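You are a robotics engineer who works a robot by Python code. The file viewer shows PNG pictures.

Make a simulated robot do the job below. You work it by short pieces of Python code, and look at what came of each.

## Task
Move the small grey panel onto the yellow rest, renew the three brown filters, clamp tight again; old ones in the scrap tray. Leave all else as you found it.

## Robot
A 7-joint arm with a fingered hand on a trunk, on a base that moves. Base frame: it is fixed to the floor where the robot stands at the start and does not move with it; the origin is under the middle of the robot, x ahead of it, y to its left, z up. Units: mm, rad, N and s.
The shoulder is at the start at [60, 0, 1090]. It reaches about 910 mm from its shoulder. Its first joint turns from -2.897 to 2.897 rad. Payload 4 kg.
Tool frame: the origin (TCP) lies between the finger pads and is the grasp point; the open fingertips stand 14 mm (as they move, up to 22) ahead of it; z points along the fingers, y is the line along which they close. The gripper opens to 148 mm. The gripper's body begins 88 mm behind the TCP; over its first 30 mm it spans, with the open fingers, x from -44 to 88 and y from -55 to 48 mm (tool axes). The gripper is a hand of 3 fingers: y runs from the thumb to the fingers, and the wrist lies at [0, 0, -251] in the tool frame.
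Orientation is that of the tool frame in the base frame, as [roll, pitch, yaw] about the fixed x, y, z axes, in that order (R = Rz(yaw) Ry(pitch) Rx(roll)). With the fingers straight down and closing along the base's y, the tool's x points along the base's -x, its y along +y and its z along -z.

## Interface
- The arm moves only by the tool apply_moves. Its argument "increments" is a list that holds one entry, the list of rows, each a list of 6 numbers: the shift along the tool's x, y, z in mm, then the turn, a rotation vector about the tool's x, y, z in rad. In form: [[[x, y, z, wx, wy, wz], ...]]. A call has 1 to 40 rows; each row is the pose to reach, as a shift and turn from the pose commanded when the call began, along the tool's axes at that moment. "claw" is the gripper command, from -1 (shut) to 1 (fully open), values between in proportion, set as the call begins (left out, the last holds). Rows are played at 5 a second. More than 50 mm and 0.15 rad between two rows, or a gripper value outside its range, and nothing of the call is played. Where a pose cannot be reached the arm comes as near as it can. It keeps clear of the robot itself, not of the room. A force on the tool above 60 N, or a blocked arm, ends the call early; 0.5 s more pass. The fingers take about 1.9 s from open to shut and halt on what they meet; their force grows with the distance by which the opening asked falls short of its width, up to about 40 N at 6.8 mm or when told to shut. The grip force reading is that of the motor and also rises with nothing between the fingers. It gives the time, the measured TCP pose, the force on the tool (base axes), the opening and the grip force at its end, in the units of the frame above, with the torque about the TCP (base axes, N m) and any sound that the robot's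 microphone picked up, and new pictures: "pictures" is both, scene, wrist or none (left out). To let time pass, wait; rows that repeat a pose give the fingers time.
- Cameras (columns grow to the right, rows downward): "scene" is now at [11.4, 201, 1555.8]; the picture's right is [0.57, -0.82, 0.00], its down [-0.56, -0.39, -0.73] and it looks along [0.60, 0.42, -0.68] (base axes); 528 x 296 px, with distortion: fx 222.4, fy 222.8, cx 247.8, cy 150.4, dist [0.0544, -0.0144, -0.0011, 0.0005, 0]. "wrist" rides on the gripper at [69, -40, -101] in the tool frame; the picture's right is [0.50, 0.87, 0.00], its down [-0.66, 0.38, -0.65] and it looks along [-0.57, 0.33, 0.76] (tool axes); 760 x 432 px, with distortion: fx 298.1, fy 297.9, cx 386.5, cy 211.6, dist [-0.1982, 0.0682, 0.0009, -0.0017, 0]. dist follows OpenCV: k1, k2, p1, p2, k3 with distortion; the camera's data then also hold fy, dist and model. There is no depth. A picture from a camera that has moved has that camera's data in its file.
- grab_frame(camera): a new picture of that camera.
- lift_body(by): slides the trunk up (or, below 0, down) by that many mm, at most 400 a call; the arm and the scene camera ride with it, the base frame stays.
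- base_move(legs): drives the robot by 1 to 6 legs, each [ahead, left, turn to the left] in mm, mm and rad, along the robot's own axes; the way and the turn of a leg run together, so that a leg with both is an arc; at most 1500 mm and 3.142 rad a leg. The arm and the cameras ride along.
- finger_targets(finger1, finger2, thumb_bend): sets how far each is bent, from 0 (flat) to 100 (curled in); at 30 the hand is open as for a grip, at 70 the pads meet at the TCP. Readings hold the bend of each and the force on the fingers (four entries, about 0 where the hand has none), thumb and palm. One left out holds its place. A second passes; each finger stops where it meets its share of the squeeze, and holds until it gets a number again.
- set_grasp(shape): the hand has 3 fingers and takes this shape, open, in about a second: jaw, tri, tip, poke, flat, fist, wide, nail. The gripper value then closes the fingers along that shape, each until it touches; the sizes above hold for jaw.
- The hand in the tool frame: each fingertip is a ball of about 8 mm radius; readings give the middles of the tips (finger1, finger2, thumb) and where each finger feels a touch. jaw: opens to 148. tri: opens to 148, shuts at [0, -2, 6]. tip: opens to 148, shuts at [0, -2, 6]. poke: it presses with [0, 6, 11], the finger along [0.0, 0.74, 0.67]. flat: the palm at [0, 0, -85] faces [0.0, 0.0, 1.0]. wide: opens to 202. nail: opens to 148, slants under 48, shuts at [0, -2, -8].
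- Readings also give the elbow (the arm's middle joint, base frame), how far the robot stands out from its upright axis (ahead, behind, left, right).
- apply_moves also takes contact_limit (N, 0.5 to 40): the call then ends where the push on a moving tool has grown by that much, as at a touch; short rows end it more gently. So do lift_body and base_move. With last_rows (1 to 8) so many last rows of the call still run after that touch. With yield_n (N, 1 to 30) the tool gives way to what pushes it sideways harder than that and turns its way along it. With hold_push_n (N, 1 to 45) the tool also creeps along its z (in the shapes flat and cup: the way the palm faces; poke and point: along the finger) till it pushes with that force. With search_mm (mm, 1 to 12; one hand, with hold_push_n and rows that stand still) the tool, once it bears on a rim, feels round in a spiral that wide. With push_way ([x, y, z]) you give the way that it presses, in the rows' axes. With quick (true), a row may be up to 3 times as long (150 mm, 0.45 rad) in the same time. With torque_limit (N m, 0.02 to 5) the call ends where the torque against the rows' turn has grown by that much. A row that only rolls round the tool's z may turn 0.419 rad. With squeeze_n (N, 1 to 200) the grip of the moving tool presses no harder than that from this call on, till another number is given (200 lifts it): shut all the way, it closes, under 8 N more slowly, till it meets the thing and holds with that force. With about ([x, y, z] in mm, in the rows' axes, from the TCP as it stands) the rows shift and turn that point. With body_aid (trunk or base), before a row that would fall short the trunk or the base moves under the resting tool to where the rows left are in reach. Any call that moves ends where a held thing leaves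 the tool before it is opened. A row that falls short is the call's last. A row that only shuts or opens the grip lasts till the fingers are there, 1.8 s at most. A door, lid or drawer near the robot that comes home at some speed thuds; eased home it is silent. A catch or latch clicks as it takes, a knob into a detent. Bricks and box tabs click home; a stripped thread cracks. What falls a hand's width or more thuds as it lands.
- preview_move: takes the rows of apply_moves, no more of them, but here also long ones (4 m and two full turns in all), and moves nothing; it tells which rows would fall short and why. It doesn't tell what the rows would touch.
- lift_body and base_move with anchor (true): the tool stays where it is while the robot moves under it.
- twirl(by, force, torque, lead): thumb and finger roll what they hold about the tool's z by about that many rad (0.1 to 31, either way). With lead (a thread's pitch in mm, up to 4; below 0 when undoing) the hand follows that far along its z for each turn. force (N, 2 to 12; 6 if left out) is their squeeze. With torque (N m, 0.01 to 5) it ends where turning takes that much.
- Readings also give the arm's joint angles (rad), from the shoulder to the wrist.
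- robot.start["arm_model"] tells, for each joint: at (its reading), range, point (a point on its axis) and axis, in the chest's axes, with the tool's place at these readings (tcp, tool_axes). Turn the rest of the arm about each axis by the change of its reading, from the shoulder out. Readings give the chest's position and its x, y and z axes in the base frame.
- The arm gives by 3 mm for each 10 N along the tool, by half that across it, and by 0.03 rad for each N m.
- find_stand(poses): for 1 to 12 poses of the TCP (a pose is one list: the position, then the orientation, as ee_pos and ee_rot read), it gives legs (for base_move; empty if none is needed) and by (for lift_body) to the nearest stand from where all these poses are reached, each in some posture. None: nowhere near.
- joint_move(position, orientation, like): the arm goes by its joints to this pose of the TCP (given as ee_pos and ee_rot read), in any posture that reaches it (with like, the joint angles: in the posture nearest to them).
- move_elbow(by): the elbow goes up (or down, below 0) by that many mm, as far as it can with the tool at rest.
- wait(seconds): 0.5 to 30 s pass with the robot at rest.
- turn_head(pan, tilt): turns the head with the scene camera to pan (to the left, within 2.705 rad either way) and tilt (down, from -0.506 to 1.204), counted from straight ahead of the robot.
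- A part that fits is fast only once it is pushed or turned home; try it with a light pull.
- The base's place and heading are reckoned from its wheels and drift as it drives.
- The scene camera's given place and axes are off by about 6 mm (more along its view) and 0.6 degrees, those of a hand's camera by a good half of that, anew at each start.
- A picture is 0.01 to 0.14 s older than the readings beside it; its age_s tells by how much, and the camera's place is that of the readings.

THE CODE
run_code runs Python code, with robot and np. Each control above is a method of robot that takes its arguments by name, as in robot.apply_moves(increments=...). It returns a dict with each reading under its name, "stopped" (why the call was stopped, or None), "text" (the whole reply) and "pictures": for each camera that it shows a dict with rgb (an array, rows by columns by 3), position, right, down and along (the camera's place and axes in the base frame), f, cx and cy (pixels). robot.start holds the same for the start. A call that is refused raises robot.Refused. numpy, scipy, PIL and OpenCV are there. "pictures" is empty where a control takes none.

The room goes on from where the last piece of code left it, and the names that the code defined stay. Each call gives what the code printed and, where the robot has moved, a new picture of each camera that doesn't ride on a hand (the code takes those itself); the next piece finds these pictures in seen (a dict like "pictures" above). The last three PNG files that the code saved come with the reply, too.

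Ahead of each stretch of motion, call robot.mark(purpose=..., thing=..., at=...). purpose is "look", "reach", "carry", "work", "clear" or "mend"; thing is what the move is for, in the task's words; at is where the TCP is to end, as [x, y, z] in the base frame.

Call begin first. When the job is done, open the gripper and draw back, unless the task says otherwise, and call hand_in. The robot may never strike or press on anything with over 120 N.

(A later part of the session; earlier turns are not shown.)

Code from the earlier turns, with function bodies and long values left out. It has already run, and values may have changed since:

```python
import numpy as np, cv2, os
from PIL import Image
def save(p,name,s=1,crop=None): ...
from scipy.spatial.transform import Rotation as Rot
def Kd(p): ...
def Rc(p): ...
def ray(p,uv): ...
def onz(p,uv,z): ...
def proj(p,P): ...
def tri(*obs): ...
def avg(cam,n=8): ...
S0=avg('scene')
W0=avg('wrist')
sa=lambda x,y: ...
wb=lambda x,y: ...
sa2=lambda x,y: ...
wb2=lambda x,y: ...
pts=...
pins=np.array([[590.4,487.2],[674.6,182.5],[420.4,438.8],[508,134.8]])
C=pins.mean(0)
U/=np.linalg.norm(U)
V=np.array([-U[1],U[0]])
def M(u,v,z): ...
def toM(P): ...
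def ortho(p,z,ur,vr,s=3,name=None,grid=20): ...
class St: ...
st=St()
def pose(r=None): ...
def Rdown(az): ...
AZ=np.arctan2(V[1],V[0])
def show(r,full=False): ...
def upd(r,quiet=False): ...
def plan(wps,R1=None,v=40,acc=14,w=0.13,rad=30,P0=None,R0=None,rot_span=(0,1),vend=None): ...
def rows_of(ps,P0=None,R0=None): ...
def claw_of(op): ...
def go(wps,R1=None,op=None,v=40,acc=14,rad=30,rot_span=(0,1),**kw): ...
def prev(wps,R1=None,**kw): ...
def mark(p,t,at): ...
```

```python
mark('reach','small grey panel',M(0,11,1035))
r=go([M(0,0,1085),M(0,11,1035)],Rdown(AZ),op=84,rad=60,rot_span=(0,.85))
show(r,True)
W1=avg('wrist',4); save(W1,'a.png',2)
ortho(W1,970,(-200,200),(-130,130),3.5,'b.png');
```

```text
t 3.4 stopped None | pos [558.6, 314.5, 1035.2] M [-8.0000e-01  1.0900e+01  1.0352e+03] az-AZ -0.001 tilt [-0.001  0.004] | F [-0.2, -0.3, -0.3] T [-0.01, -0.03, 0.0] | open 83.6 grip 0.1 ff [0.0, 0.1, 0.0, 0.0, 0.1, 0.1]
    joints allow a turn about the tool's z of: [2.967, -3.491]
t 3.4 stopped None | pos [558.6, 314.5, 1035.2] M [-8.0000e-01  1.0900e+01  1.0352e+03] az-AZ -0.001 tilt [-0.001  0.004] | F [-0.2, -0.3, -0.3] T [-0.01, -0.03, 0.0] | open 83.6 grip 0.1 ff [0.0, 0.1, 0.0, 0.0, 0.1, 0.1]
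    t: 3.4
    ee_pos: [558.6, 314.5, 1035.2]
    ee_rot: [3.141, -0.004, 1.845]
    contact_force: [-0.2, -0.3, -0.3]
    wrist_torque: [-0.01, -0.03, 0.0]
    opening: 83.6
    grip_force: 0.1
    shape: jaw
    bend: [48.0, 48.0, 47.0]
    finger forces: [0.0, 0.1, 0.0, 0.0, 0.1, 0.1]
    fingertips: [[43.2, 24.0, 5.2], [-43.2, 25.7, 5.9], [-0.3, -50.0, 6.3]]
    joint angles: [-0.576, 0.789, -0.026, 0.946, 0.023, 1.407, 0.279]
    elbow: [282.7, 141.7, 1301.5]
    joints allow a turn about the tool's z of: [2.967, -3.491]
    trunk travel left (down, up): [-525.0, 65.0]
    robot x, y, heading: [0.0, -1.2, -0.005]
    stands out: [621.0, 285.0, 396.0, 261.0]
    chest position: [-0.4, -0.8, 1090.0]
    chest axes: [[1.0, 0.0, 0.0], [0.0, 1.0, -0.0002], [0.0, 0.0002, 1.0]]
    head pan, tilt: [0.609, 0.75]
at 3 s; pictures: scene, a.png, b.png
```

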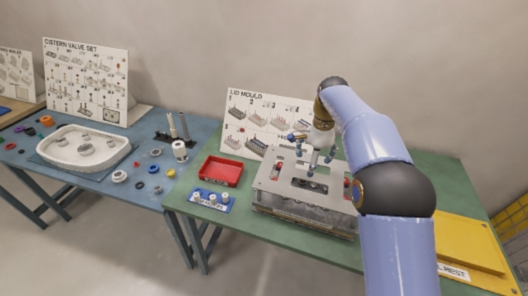

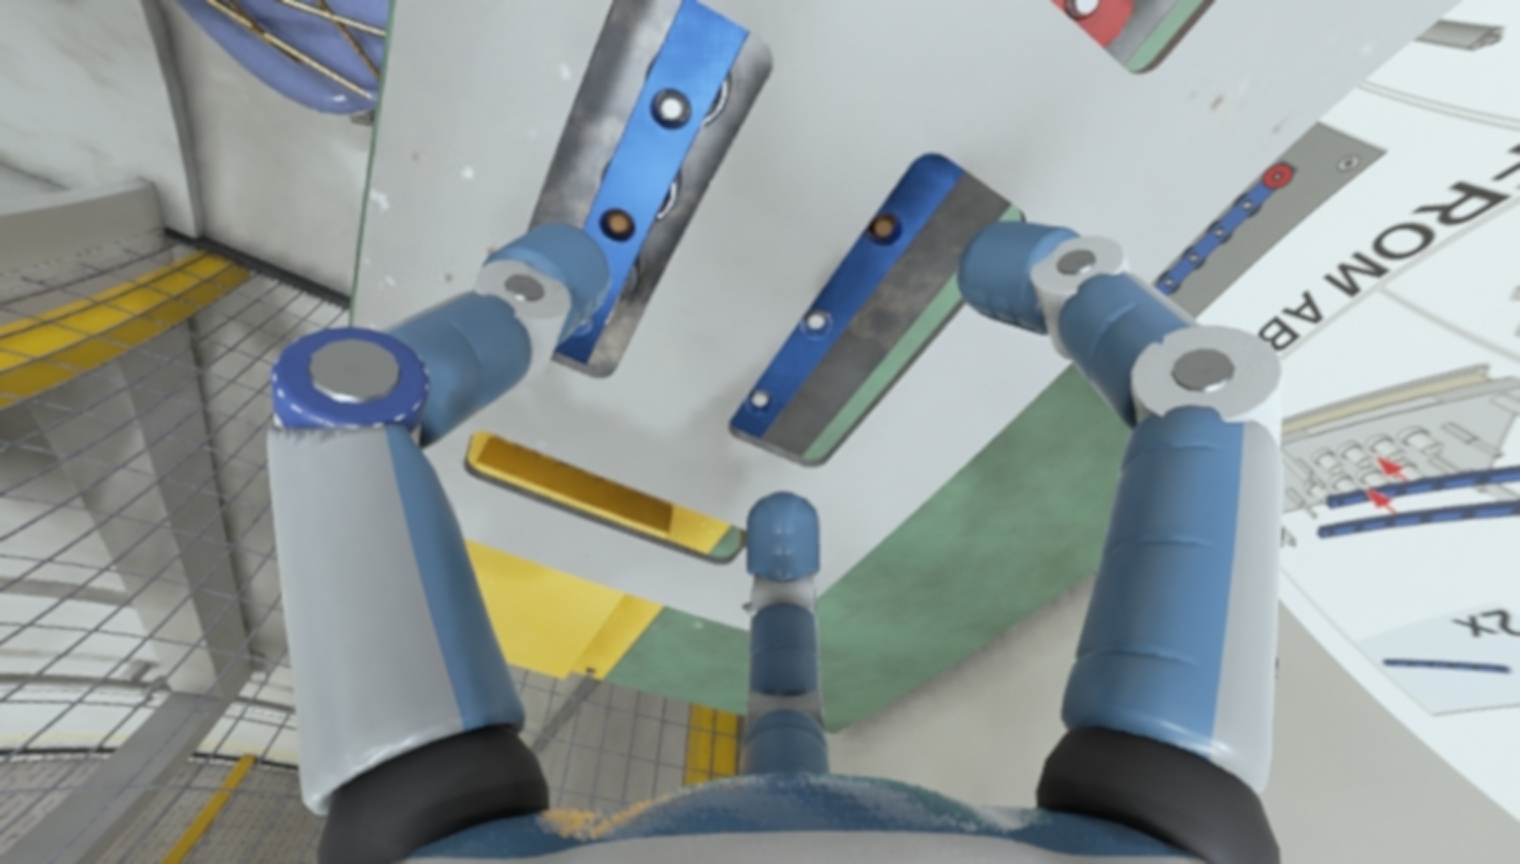

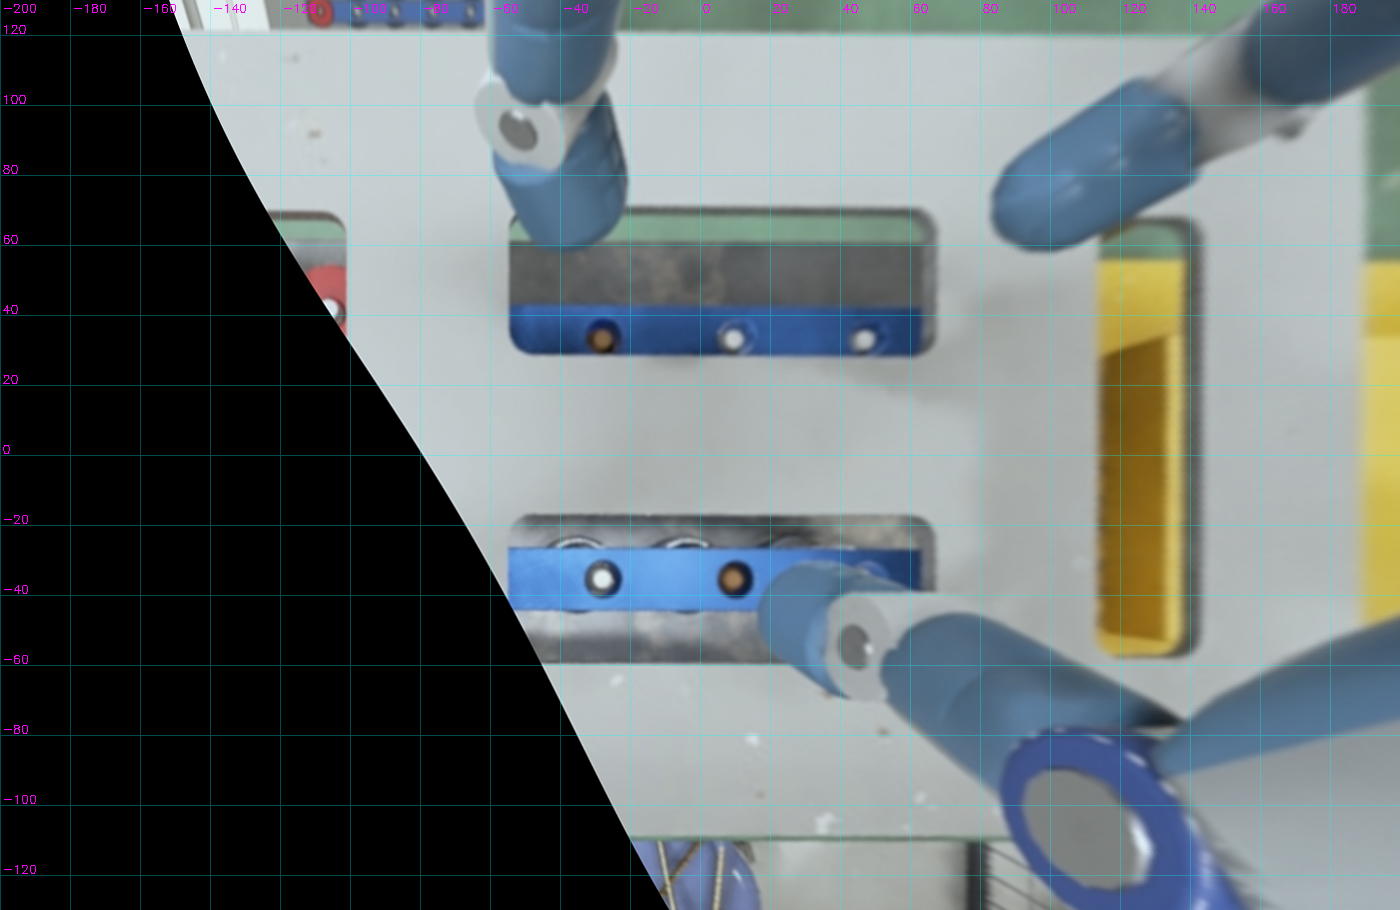

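```python
def tips(r=None):
    r=r or st.r; P,R=pose(r); return np.array([P+R@np.array(t) for t in r['fingertips']])
def mark_img(p,pts,name,s=2,crop=None,rad_mm=None):
    im=cv2.resize(p['rgb'],None,fx=s,fy=s,interpolation=cv2.INTER_CUBIC)
    for P in pts:
        uv=(proj(p,P)[0]+.5)*s-.5
        cv2.drawMarker(im,tuple(int(round(x)) for x in uv),(255,0,255),cv2.MARKER_CROSS,10,1)
        if rad_mm:
            o=np.array(p['position']);d=(P-o)/np.linalg.norm(P-o);a=np.cross(d,[0.3,0.1,1]);a/=np.linalg.norm(a);b=np.cross(d,a)
            c=(proj(p,[P+rad_mm*(a*np.cos(t)+b*np.sin(t)) for t in np.linspace(0,6.283,40)])+.5)*s-.5
            cv2.polylines(im,[c.round().astype(np.int32)],True,(255,255,0),1)
    if crop: im=im[crop[1]*s:crop[3]*s,crop[0]*s:crop[2]*s]
    Image.fromarray(im).save(name)
mark_img(W1,tips(),'a.png',4,(200,60,600,340),8)
ortho(W1,974,(-100,160),(-130,130),3.5,'b.png');ortho(W0,974,(-100,200),(-130,130),3.5,'c.png');
```

```text
at 3 s; pictures: a.png, b.png, c.png
```

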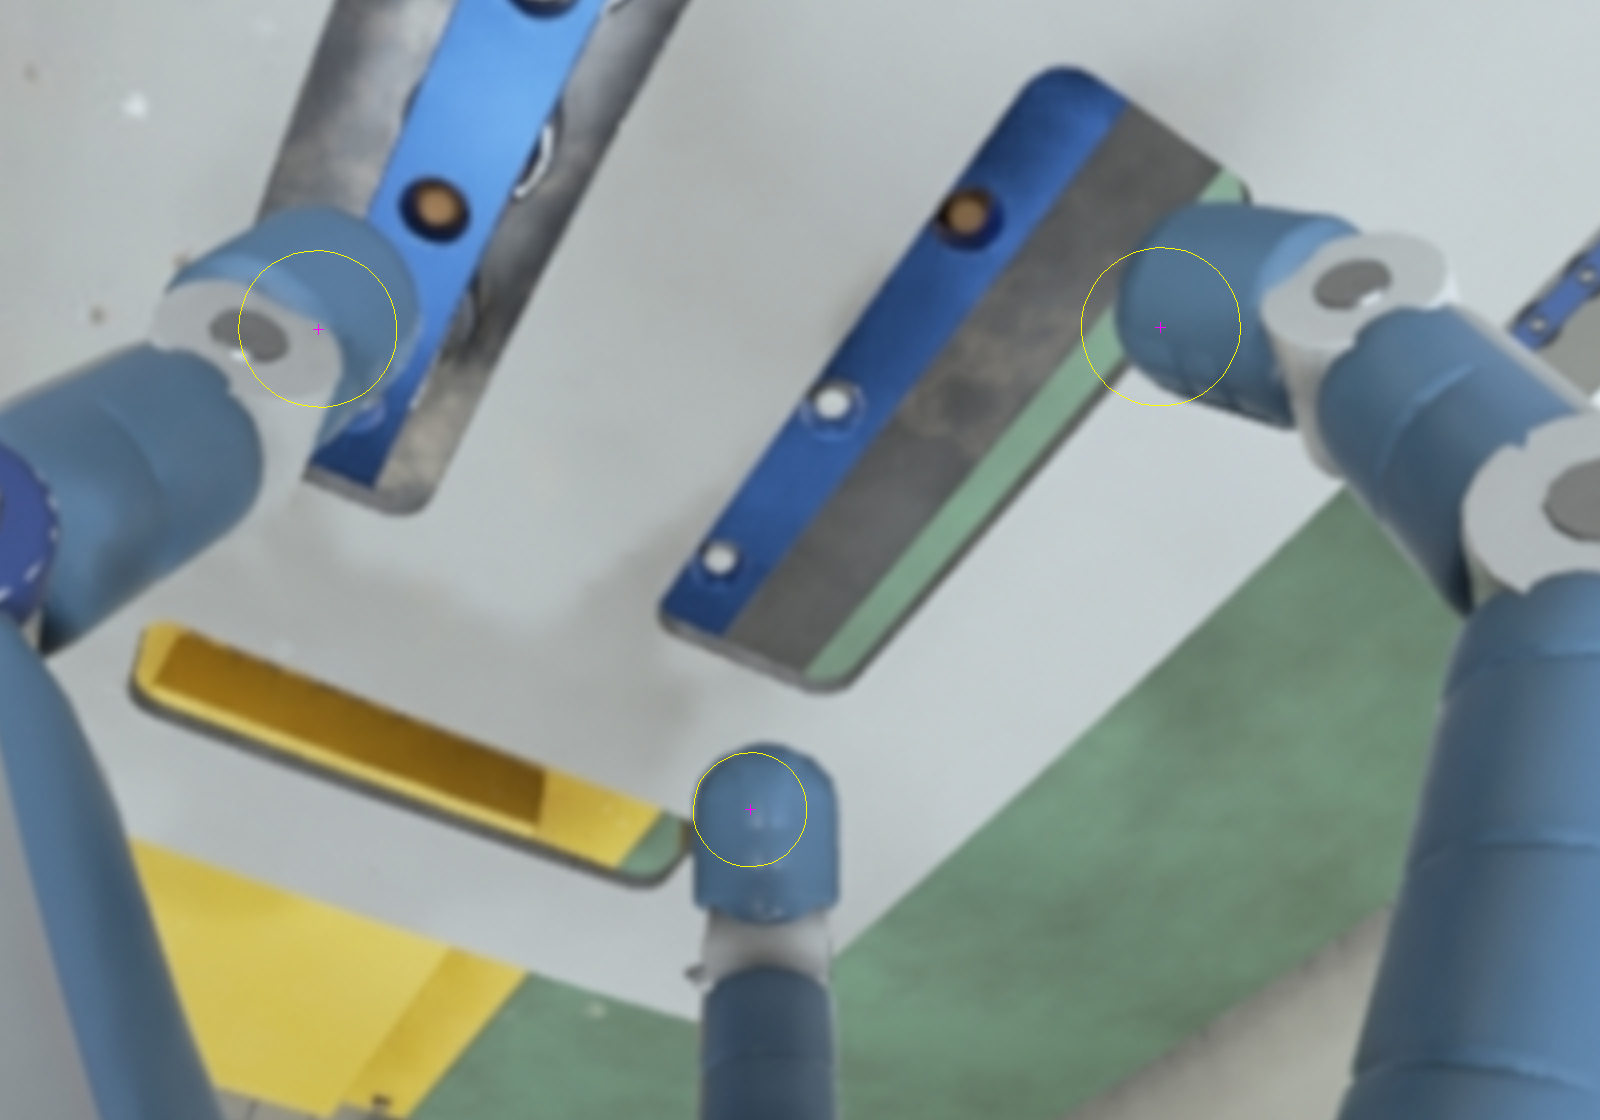

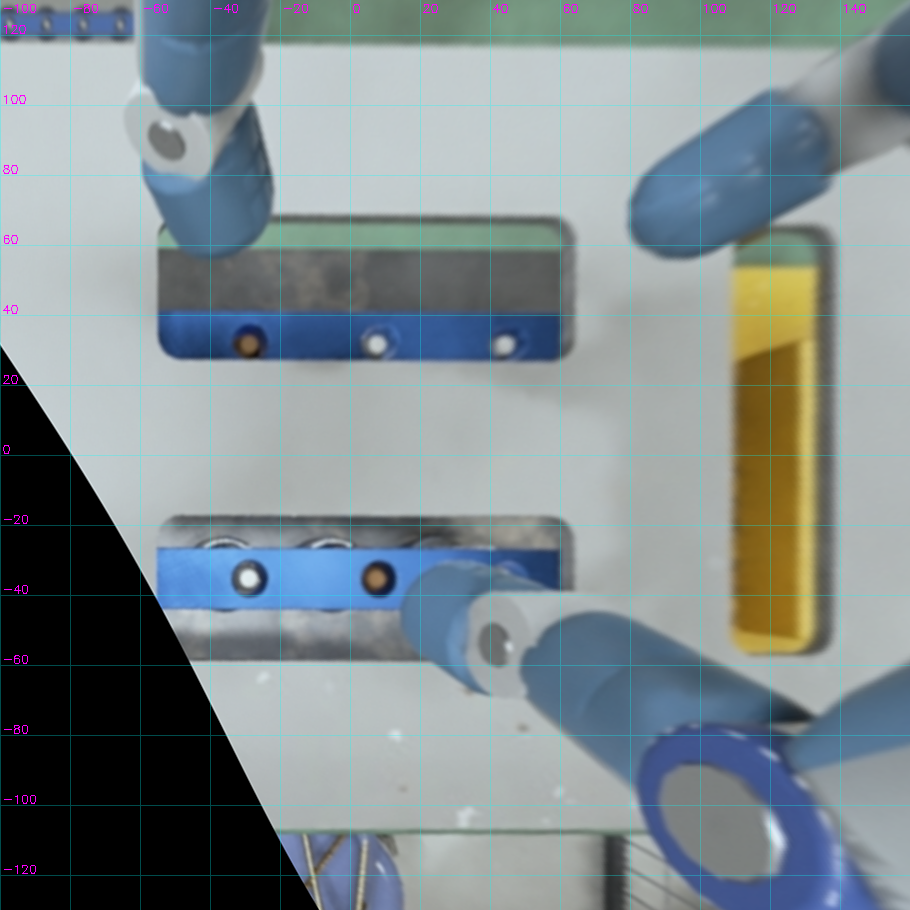

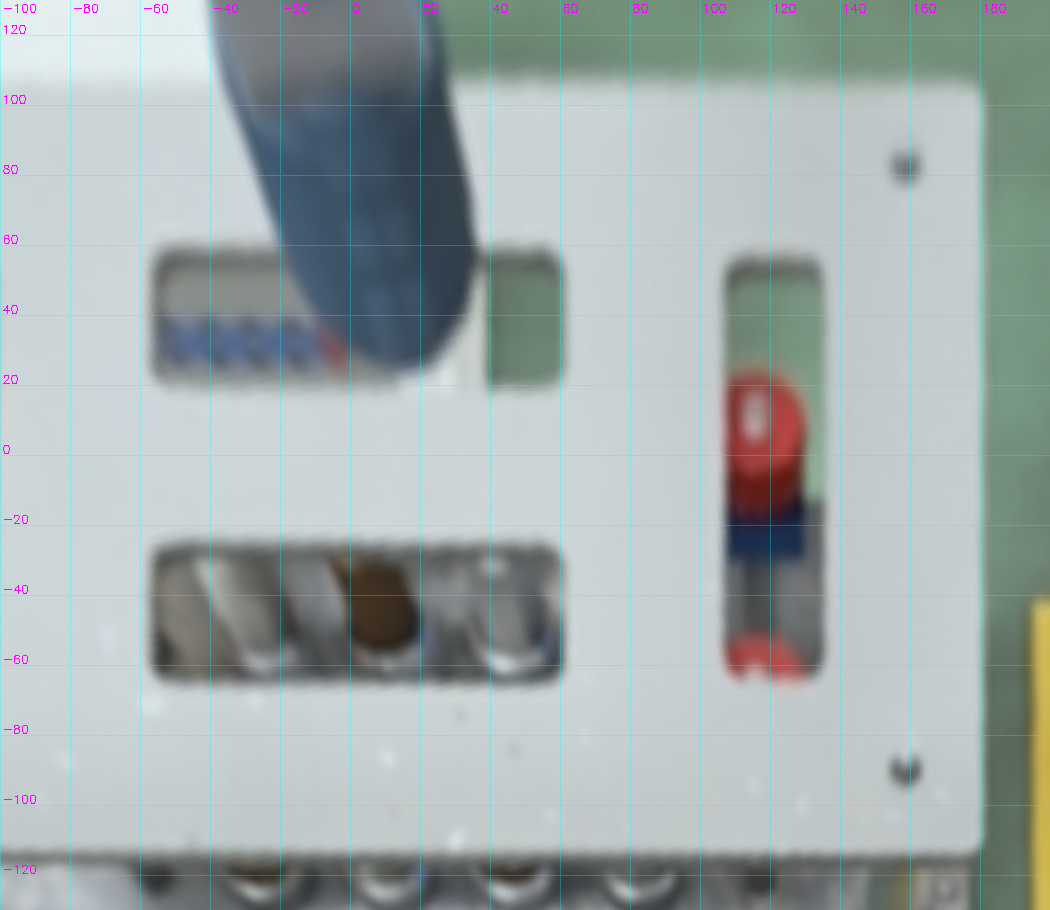

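```python
np.set_printoptions(suppress=True,precision=3,linewidth=160)
mark('reach','small grey panel',M(3.5,16,964))
r=go([M(3.5,16,1005),M(3.5,16,964)],Rdown(AZ),op=78,contact_limit=8)
print(r['fingertips'])
W2=avg('wrist',4); save(W2,'a.png',2)
ortho(W2,970,(-100,200),(-130,130),3.5,'b.png');
```

```text
t 6.7 stopped None | pos [566.1, 308.9, 962.8] M [  6.7  16.6 962.8] az-AZ -0.004 tilt [ 0.002 -0.002] | F [0.6, -1.8, 1.1] T [0.04, 0.01, -0.03] | open 76.8 grip 0.0 ff [1.8, 0.0, 0.0, 0.2, 0.1, 0.1]
    touch: [[59.2, 30.1, -9.9], -, -]
    joints allow a turn about the tool's z of: [2.967, -3.665]
[[39.1, 22.2, 6.3], [-39.6, 22.5, 6.3], [-0.2, -46.8, 5.7]]
at 7 s; pictures: scene, a.png, b.png
```

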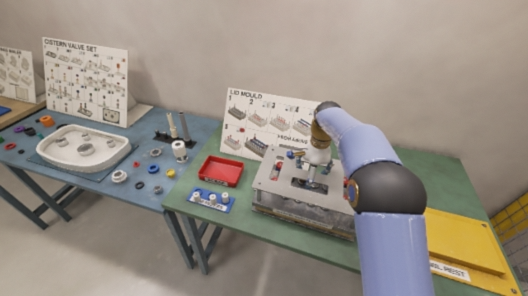

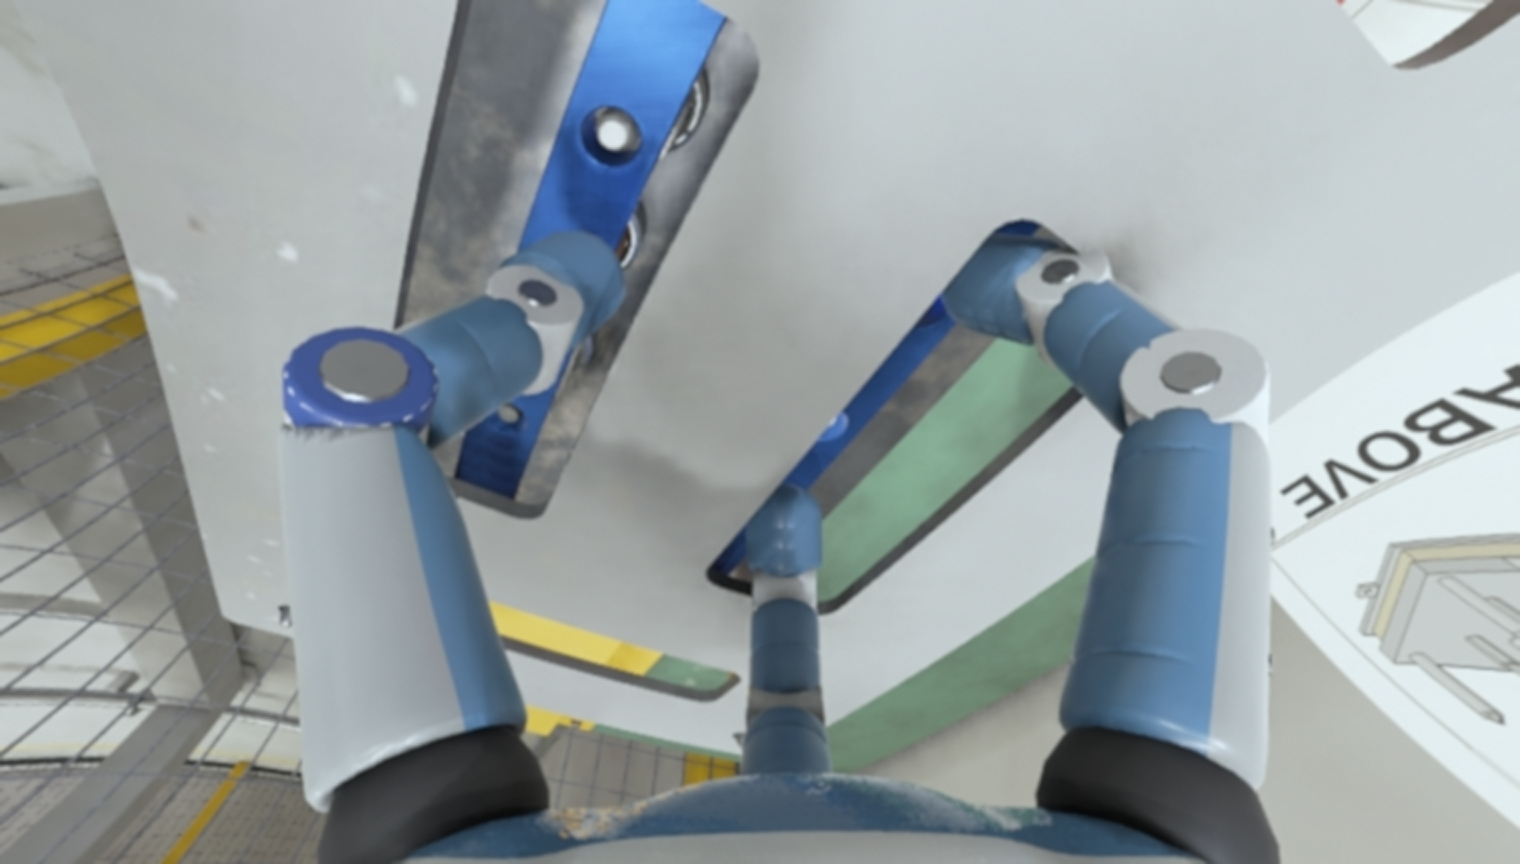

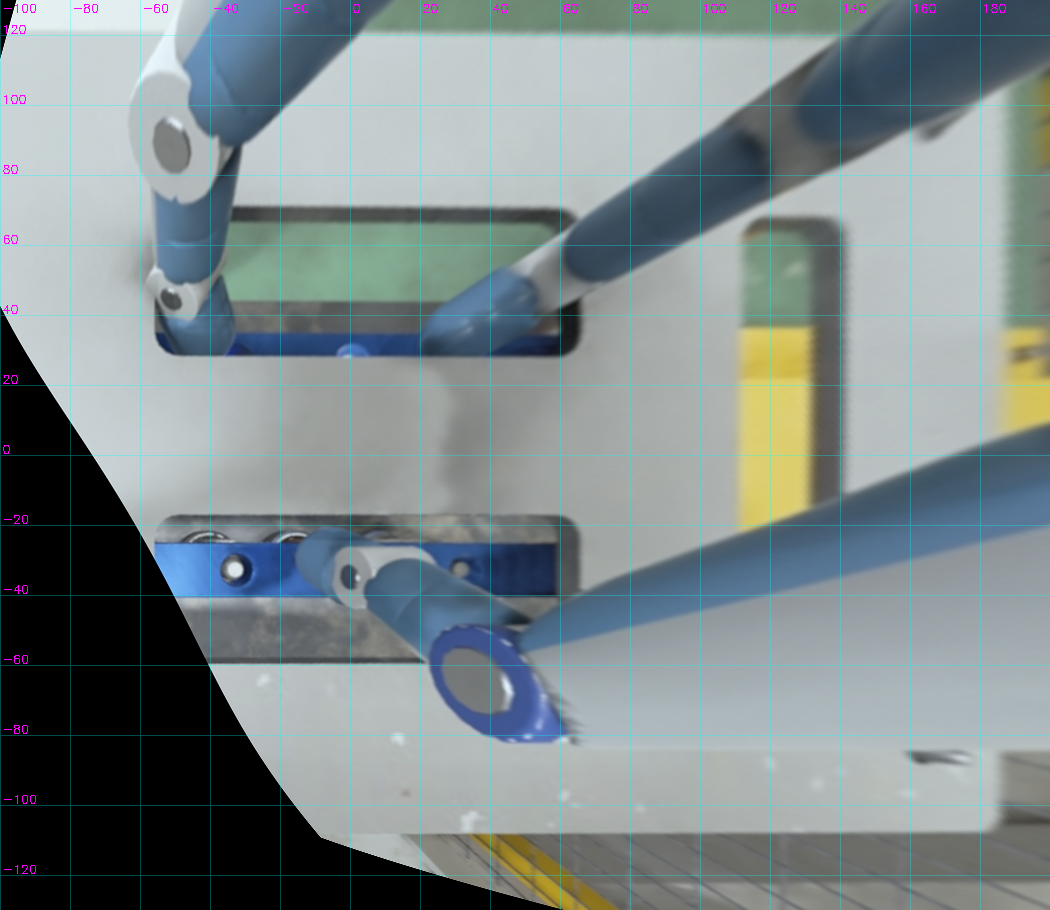

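```python
mark('reach','small grey panel',M(7,16,970.5))
r=go([M(7,16,970.5)],Rdown(AZ))
def grip(op=0,sq=200,n=1,**kw):
    return upd(robot.apply_moves(increments=[[[0,0,0,0,0,0]]*n],claw=claw_of(op),squeeze_n=sq,**kw))
r=grip(0,30)
print(r['fingertips'])
W3=avg('wrist',4); save(W3,'a.png',2)
```

```text
t 7.6 stopped None | pos [565.2, 310.4, 971.1] M [  5.   16.1 971.1] az-AZ 0.006 tilt [ 0.004 -0.002] | F [0.3, 1.0, 0.1] T [0.02, -0.01, 0.0] | open 78.6 grip 0.1 ff [0.1, 0.0, 0.1, 0.1, 0.0, 0.0]
    joints allow a turn about the tool's z of: [2.967, -3.665]
t 9.5 stopped None | pos [565.2, 309.8, 971.1] M [  5.6  15.9 971.1] az-AZ 0.006 tilt [ 0.002 -0.002] | F [1.3, 0.9, 0.9] T [-0.02, -0.01, -0.01] | open 48.9 grip 0.1 ff [1.2, 1.5, 0.1, 0.1, 0.7, 0.0]
    mean force: [-0.23, -0.14, 0.09]
    touch: [[24.8, 7.6, 2.0], [-22.2, 7.9, 3.0], [-0.2, -36.9, 3.3]]
    joints allow a turn about the tool's z of: [2.967, -3.665]
[[23.3, 13.2, 7.2], [-21.3, 12.0, 7.0], [0.3, -41.9, 6.1]]
at 10 s; pictures: scene, a.png
```

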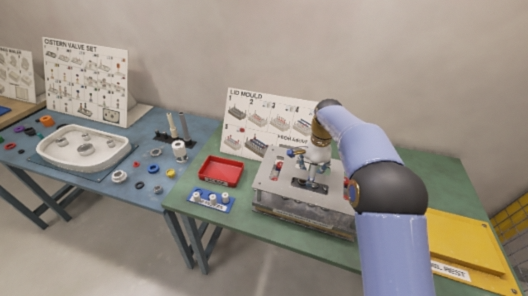

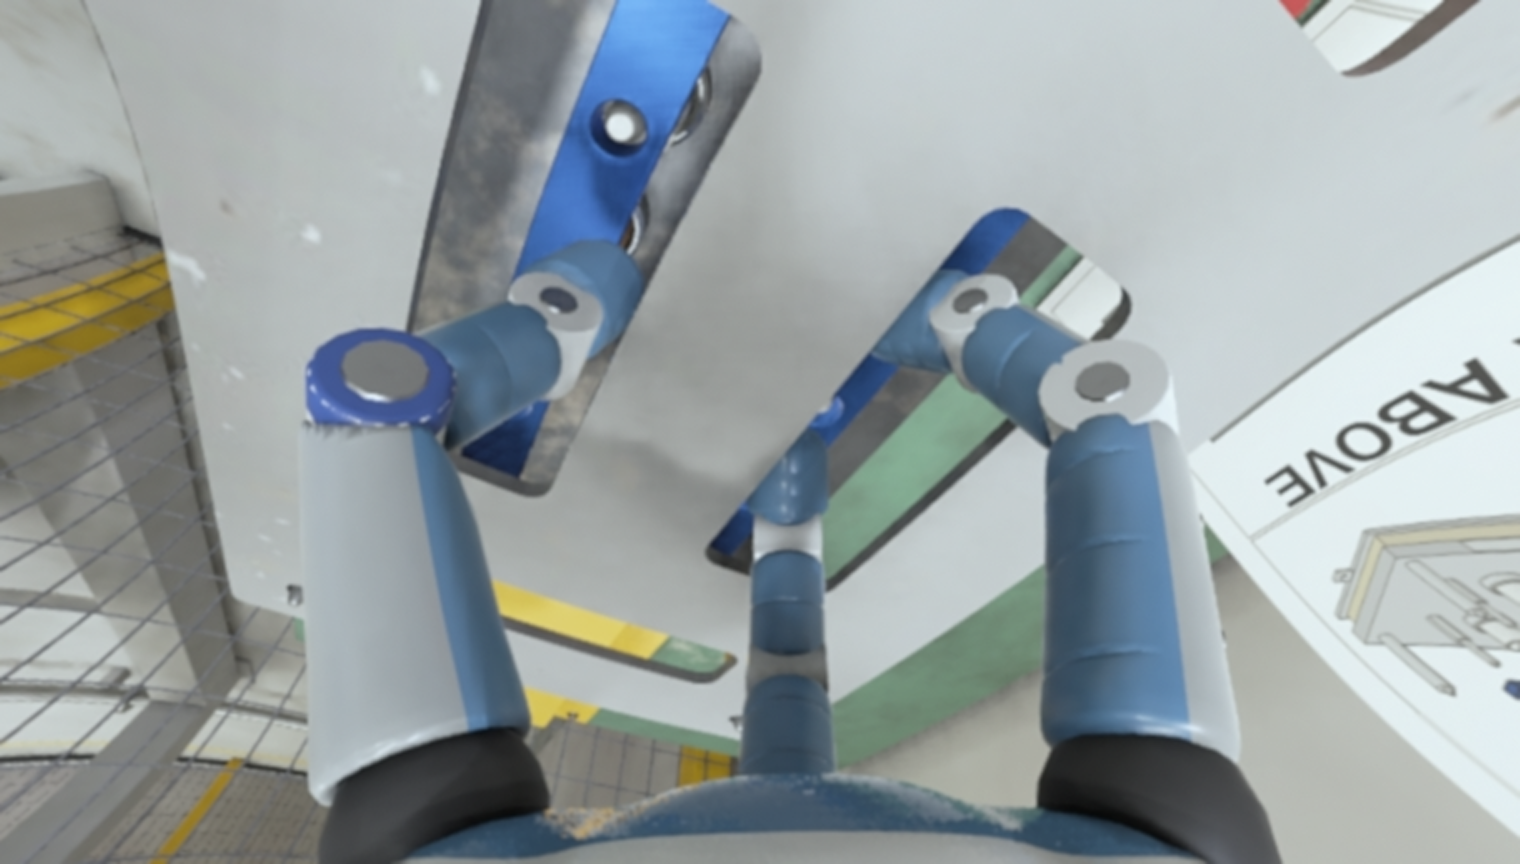

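```python
r=upd(robot.wait(seconds=0.6)); print(r['fingertips'],r['bend'])
```

```text
t 10.1 stopped None | pos [565.5, 309.9, 970.8] M [  5.5  16.3 970.8] az-AZ 0.006 tilt [ 0.002 -0.002] | F [3.0, -0.6, -0.3] T [-0.03, 0.01, 0.03] | open 42.1 grip 0.0 ff [2.4, 2.6, 0.0, 0.0, 1.3, 0.0]
    mean force: [2.32, 0.71, 0.18]
    touch: [[19.9, 7.0, 2.5], [-16.4, 6.8, 2.4], [-0.1, -38.2, 2.4]]
[[16.9, 10.7, 6.9], [-13.9, 11.5, 8.3], [0.6, -43.4, 5.9]] [63.0, 64.0, 51.0]
at 10 s; pictures: scene
```

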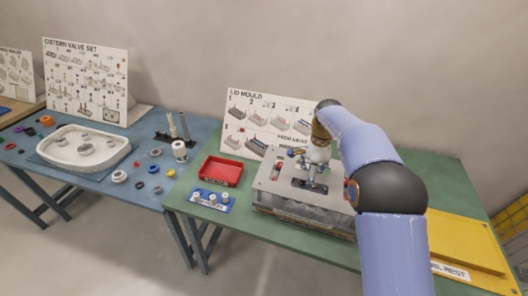

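```python
r=upd(robot.wait(seconds=1.0)); print(r['fingertips'],r['bend'])
W3=avg('wrist',2); save(W3,'a.png',2)
```

```text
t 11.1 stopped None | pos [567.7, 311.8, 968.3] M [  4.3  18.9 968.3] az-AZ 0.005 tilt [ 0.002 -0.002] | F [6.3, 2.0, -0.8] T [-0.01, 0.01, 0.0] | open 34.3 grip 30.8 ff [11.3, 11.7, 0.0, 0.0, 8.7, 0.1]
    mean force: [5.41, 1.49, 0.13]
    touch: [[8.8, 6.0, 1.9], [-7.3, 6.4, 2.6], [0.2, -39.5, -0.2]]
[[7.4, 7.9, 6.2], [-6.3, 8.2, 7.0], [0.6, -43.4, 5.9]] [69.0, 69.0, 51.0]
at 11 s; pictures: scene, a.png
```

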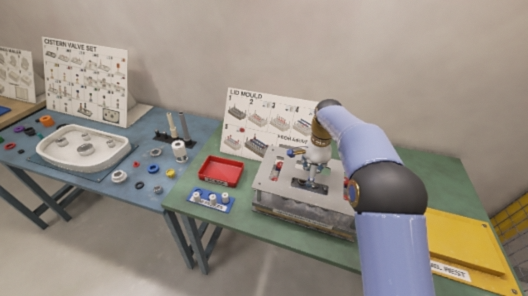

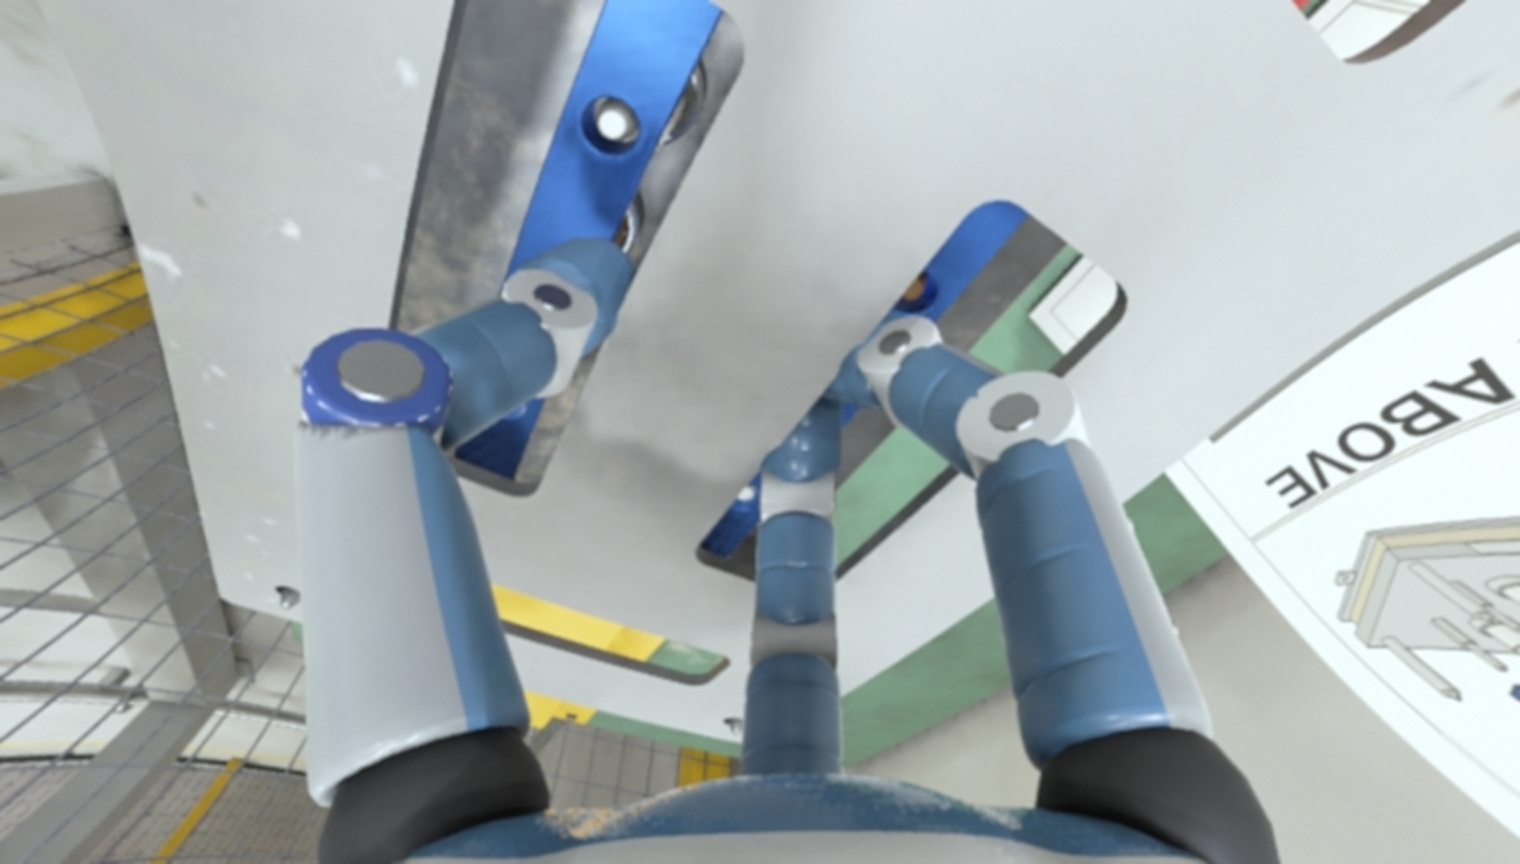

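```python
P,R=pose()
mark('carry','small grey panel',M(5,19,1015))
r=go([M(5,21.5,976),M(5,21.5,1015)],Rdown(AZ),contact_limit=25)
print(r['fingertips'],r['bend'])
W4=avg('wrist',2); save(W4,'a.png',2)
S4=avg('scene',3); save(S4,'b.png',5,(200,100,528,296))
```

```text
t 14.1 stopped None | pos [568.4, 311.8, 1018.3] M [   4.5   19.6 1018.3] az-AZ 0.007 tilt [-0.004 -0.   ] | F [-0.3, 0.5, -7.6] T [0.06, -0.14, 0.01] | open 32.0 grip 29.8 ff [9.0, 9.4, 0.1, 0.0, 30.5, 0.0]
    touch: [[21.2, 5.4, -8.9], [-19.4, 6.2, -9.0], [-0.2, -38.4, -8.1]]
    joints allow a turn about the tool's z of: [2.967, -3.491]
[[5.1, 2.9, 4.1], [-4.4, 2.7, 4.9], [0.2, -38.4, 4.6]] [71.0, 72.0, 52.0]
at 14 s; pictures: scene, a.png, b.png
```

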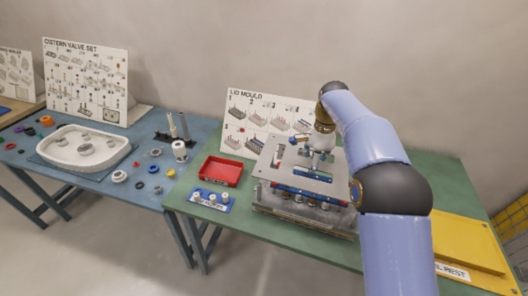

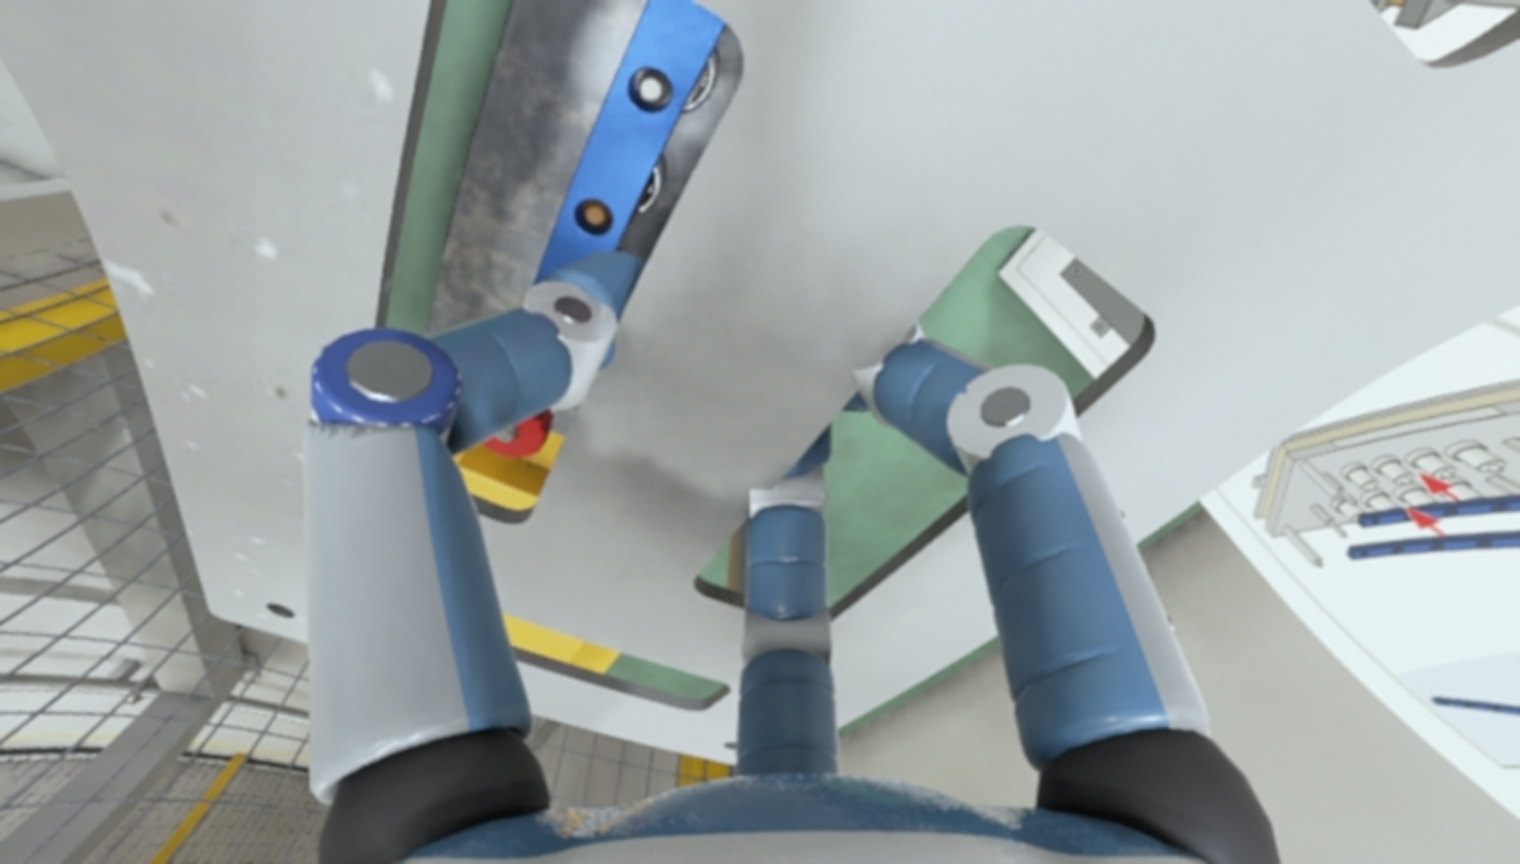

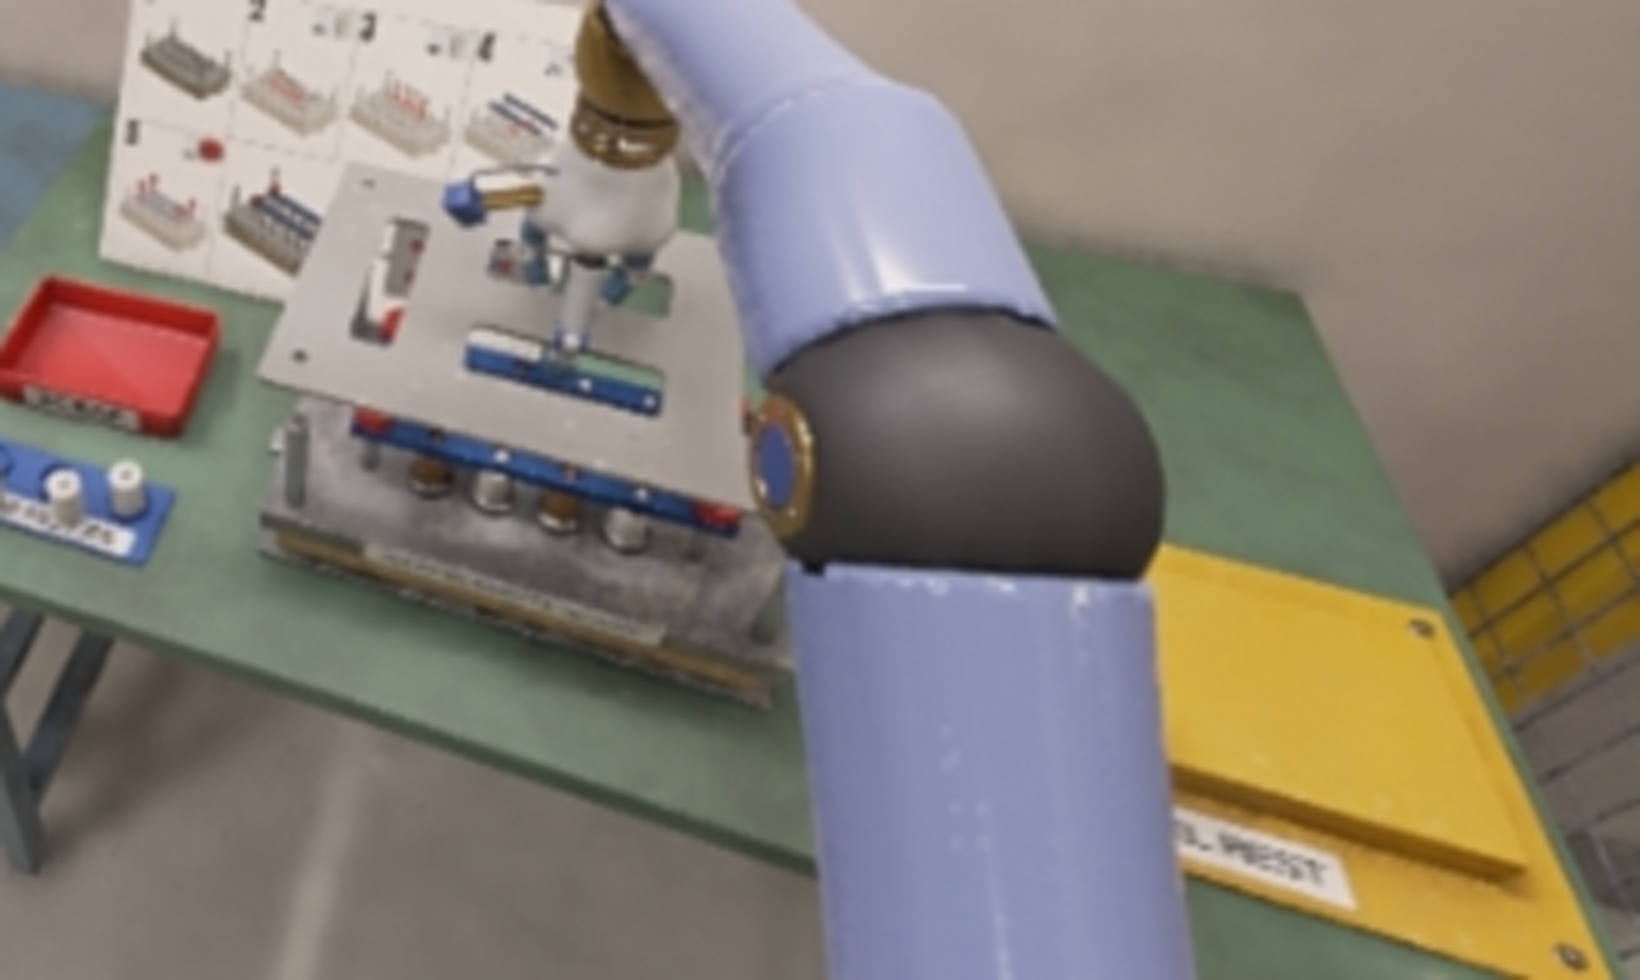

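```python
for nm,uv in {'NL':(209,599),'NR':(1212,793),'FR':(977,311),'FL':(217,165)}.items(): print(nm,toM(onz(W0,wb2(*uv),826)))
for nm,uv in {'NL':(216,549),'NR':(1311,888),'FR':(1071,364)}.items(): print(nm,toM(onz(S0,sa2(*uv),826)))
mark('carry','small grey panel',M(420,19,890))
r=go([M(420,19,1020),M(420,19,890)],Rdown(AZ),v=36,acc=10,rad=55)
print(r['fingertips'],r['bend'])
W5=avg('wrist',2); save(W5,'a.png',2)
S5=avg('scene',4); save(S5,'b.png',5,(200,100,528,296))
```

```text
NL [ 248.4 -105.3  826. ]
NR [ 590.7 -105.8  826. ]
FR [589.5 103.6 826. ]
FL [248.  102.6 826. ]
NL [ 246.  -107.2  826. ]
NR [ 590.  -106.2  826. ]
FR [589.  102.4 826. ]
t 18.8 stopped None | pos [676.8, -90.8, 889.4] M [421.4  14.5 889.4] az-AZ -0.011 tilt [-0.001 -0.001] | F [0.2, -0.7, -9.2] T [0.03, -0.11, 0.03] | open 29.9 grip 30.1 ff [9.6, 10.6, 0.0, 0.1, 29.2, 0.0]
    touch: [[20.7, 6.5, -11.1], [-20.3, 6.0, -10.8], [0.9, -37.0, -17.6]]
    joints allow a turn about the tool's z of: [3.665, -2.793]
[[5.1, 2.9, 4.1], [-4.4, 2.7, 4.9], [0.4, -32.0, 2.2]] [71.0, 71.0, 54.0]
at 19 s; pictures: scene, a.png, b.png
```

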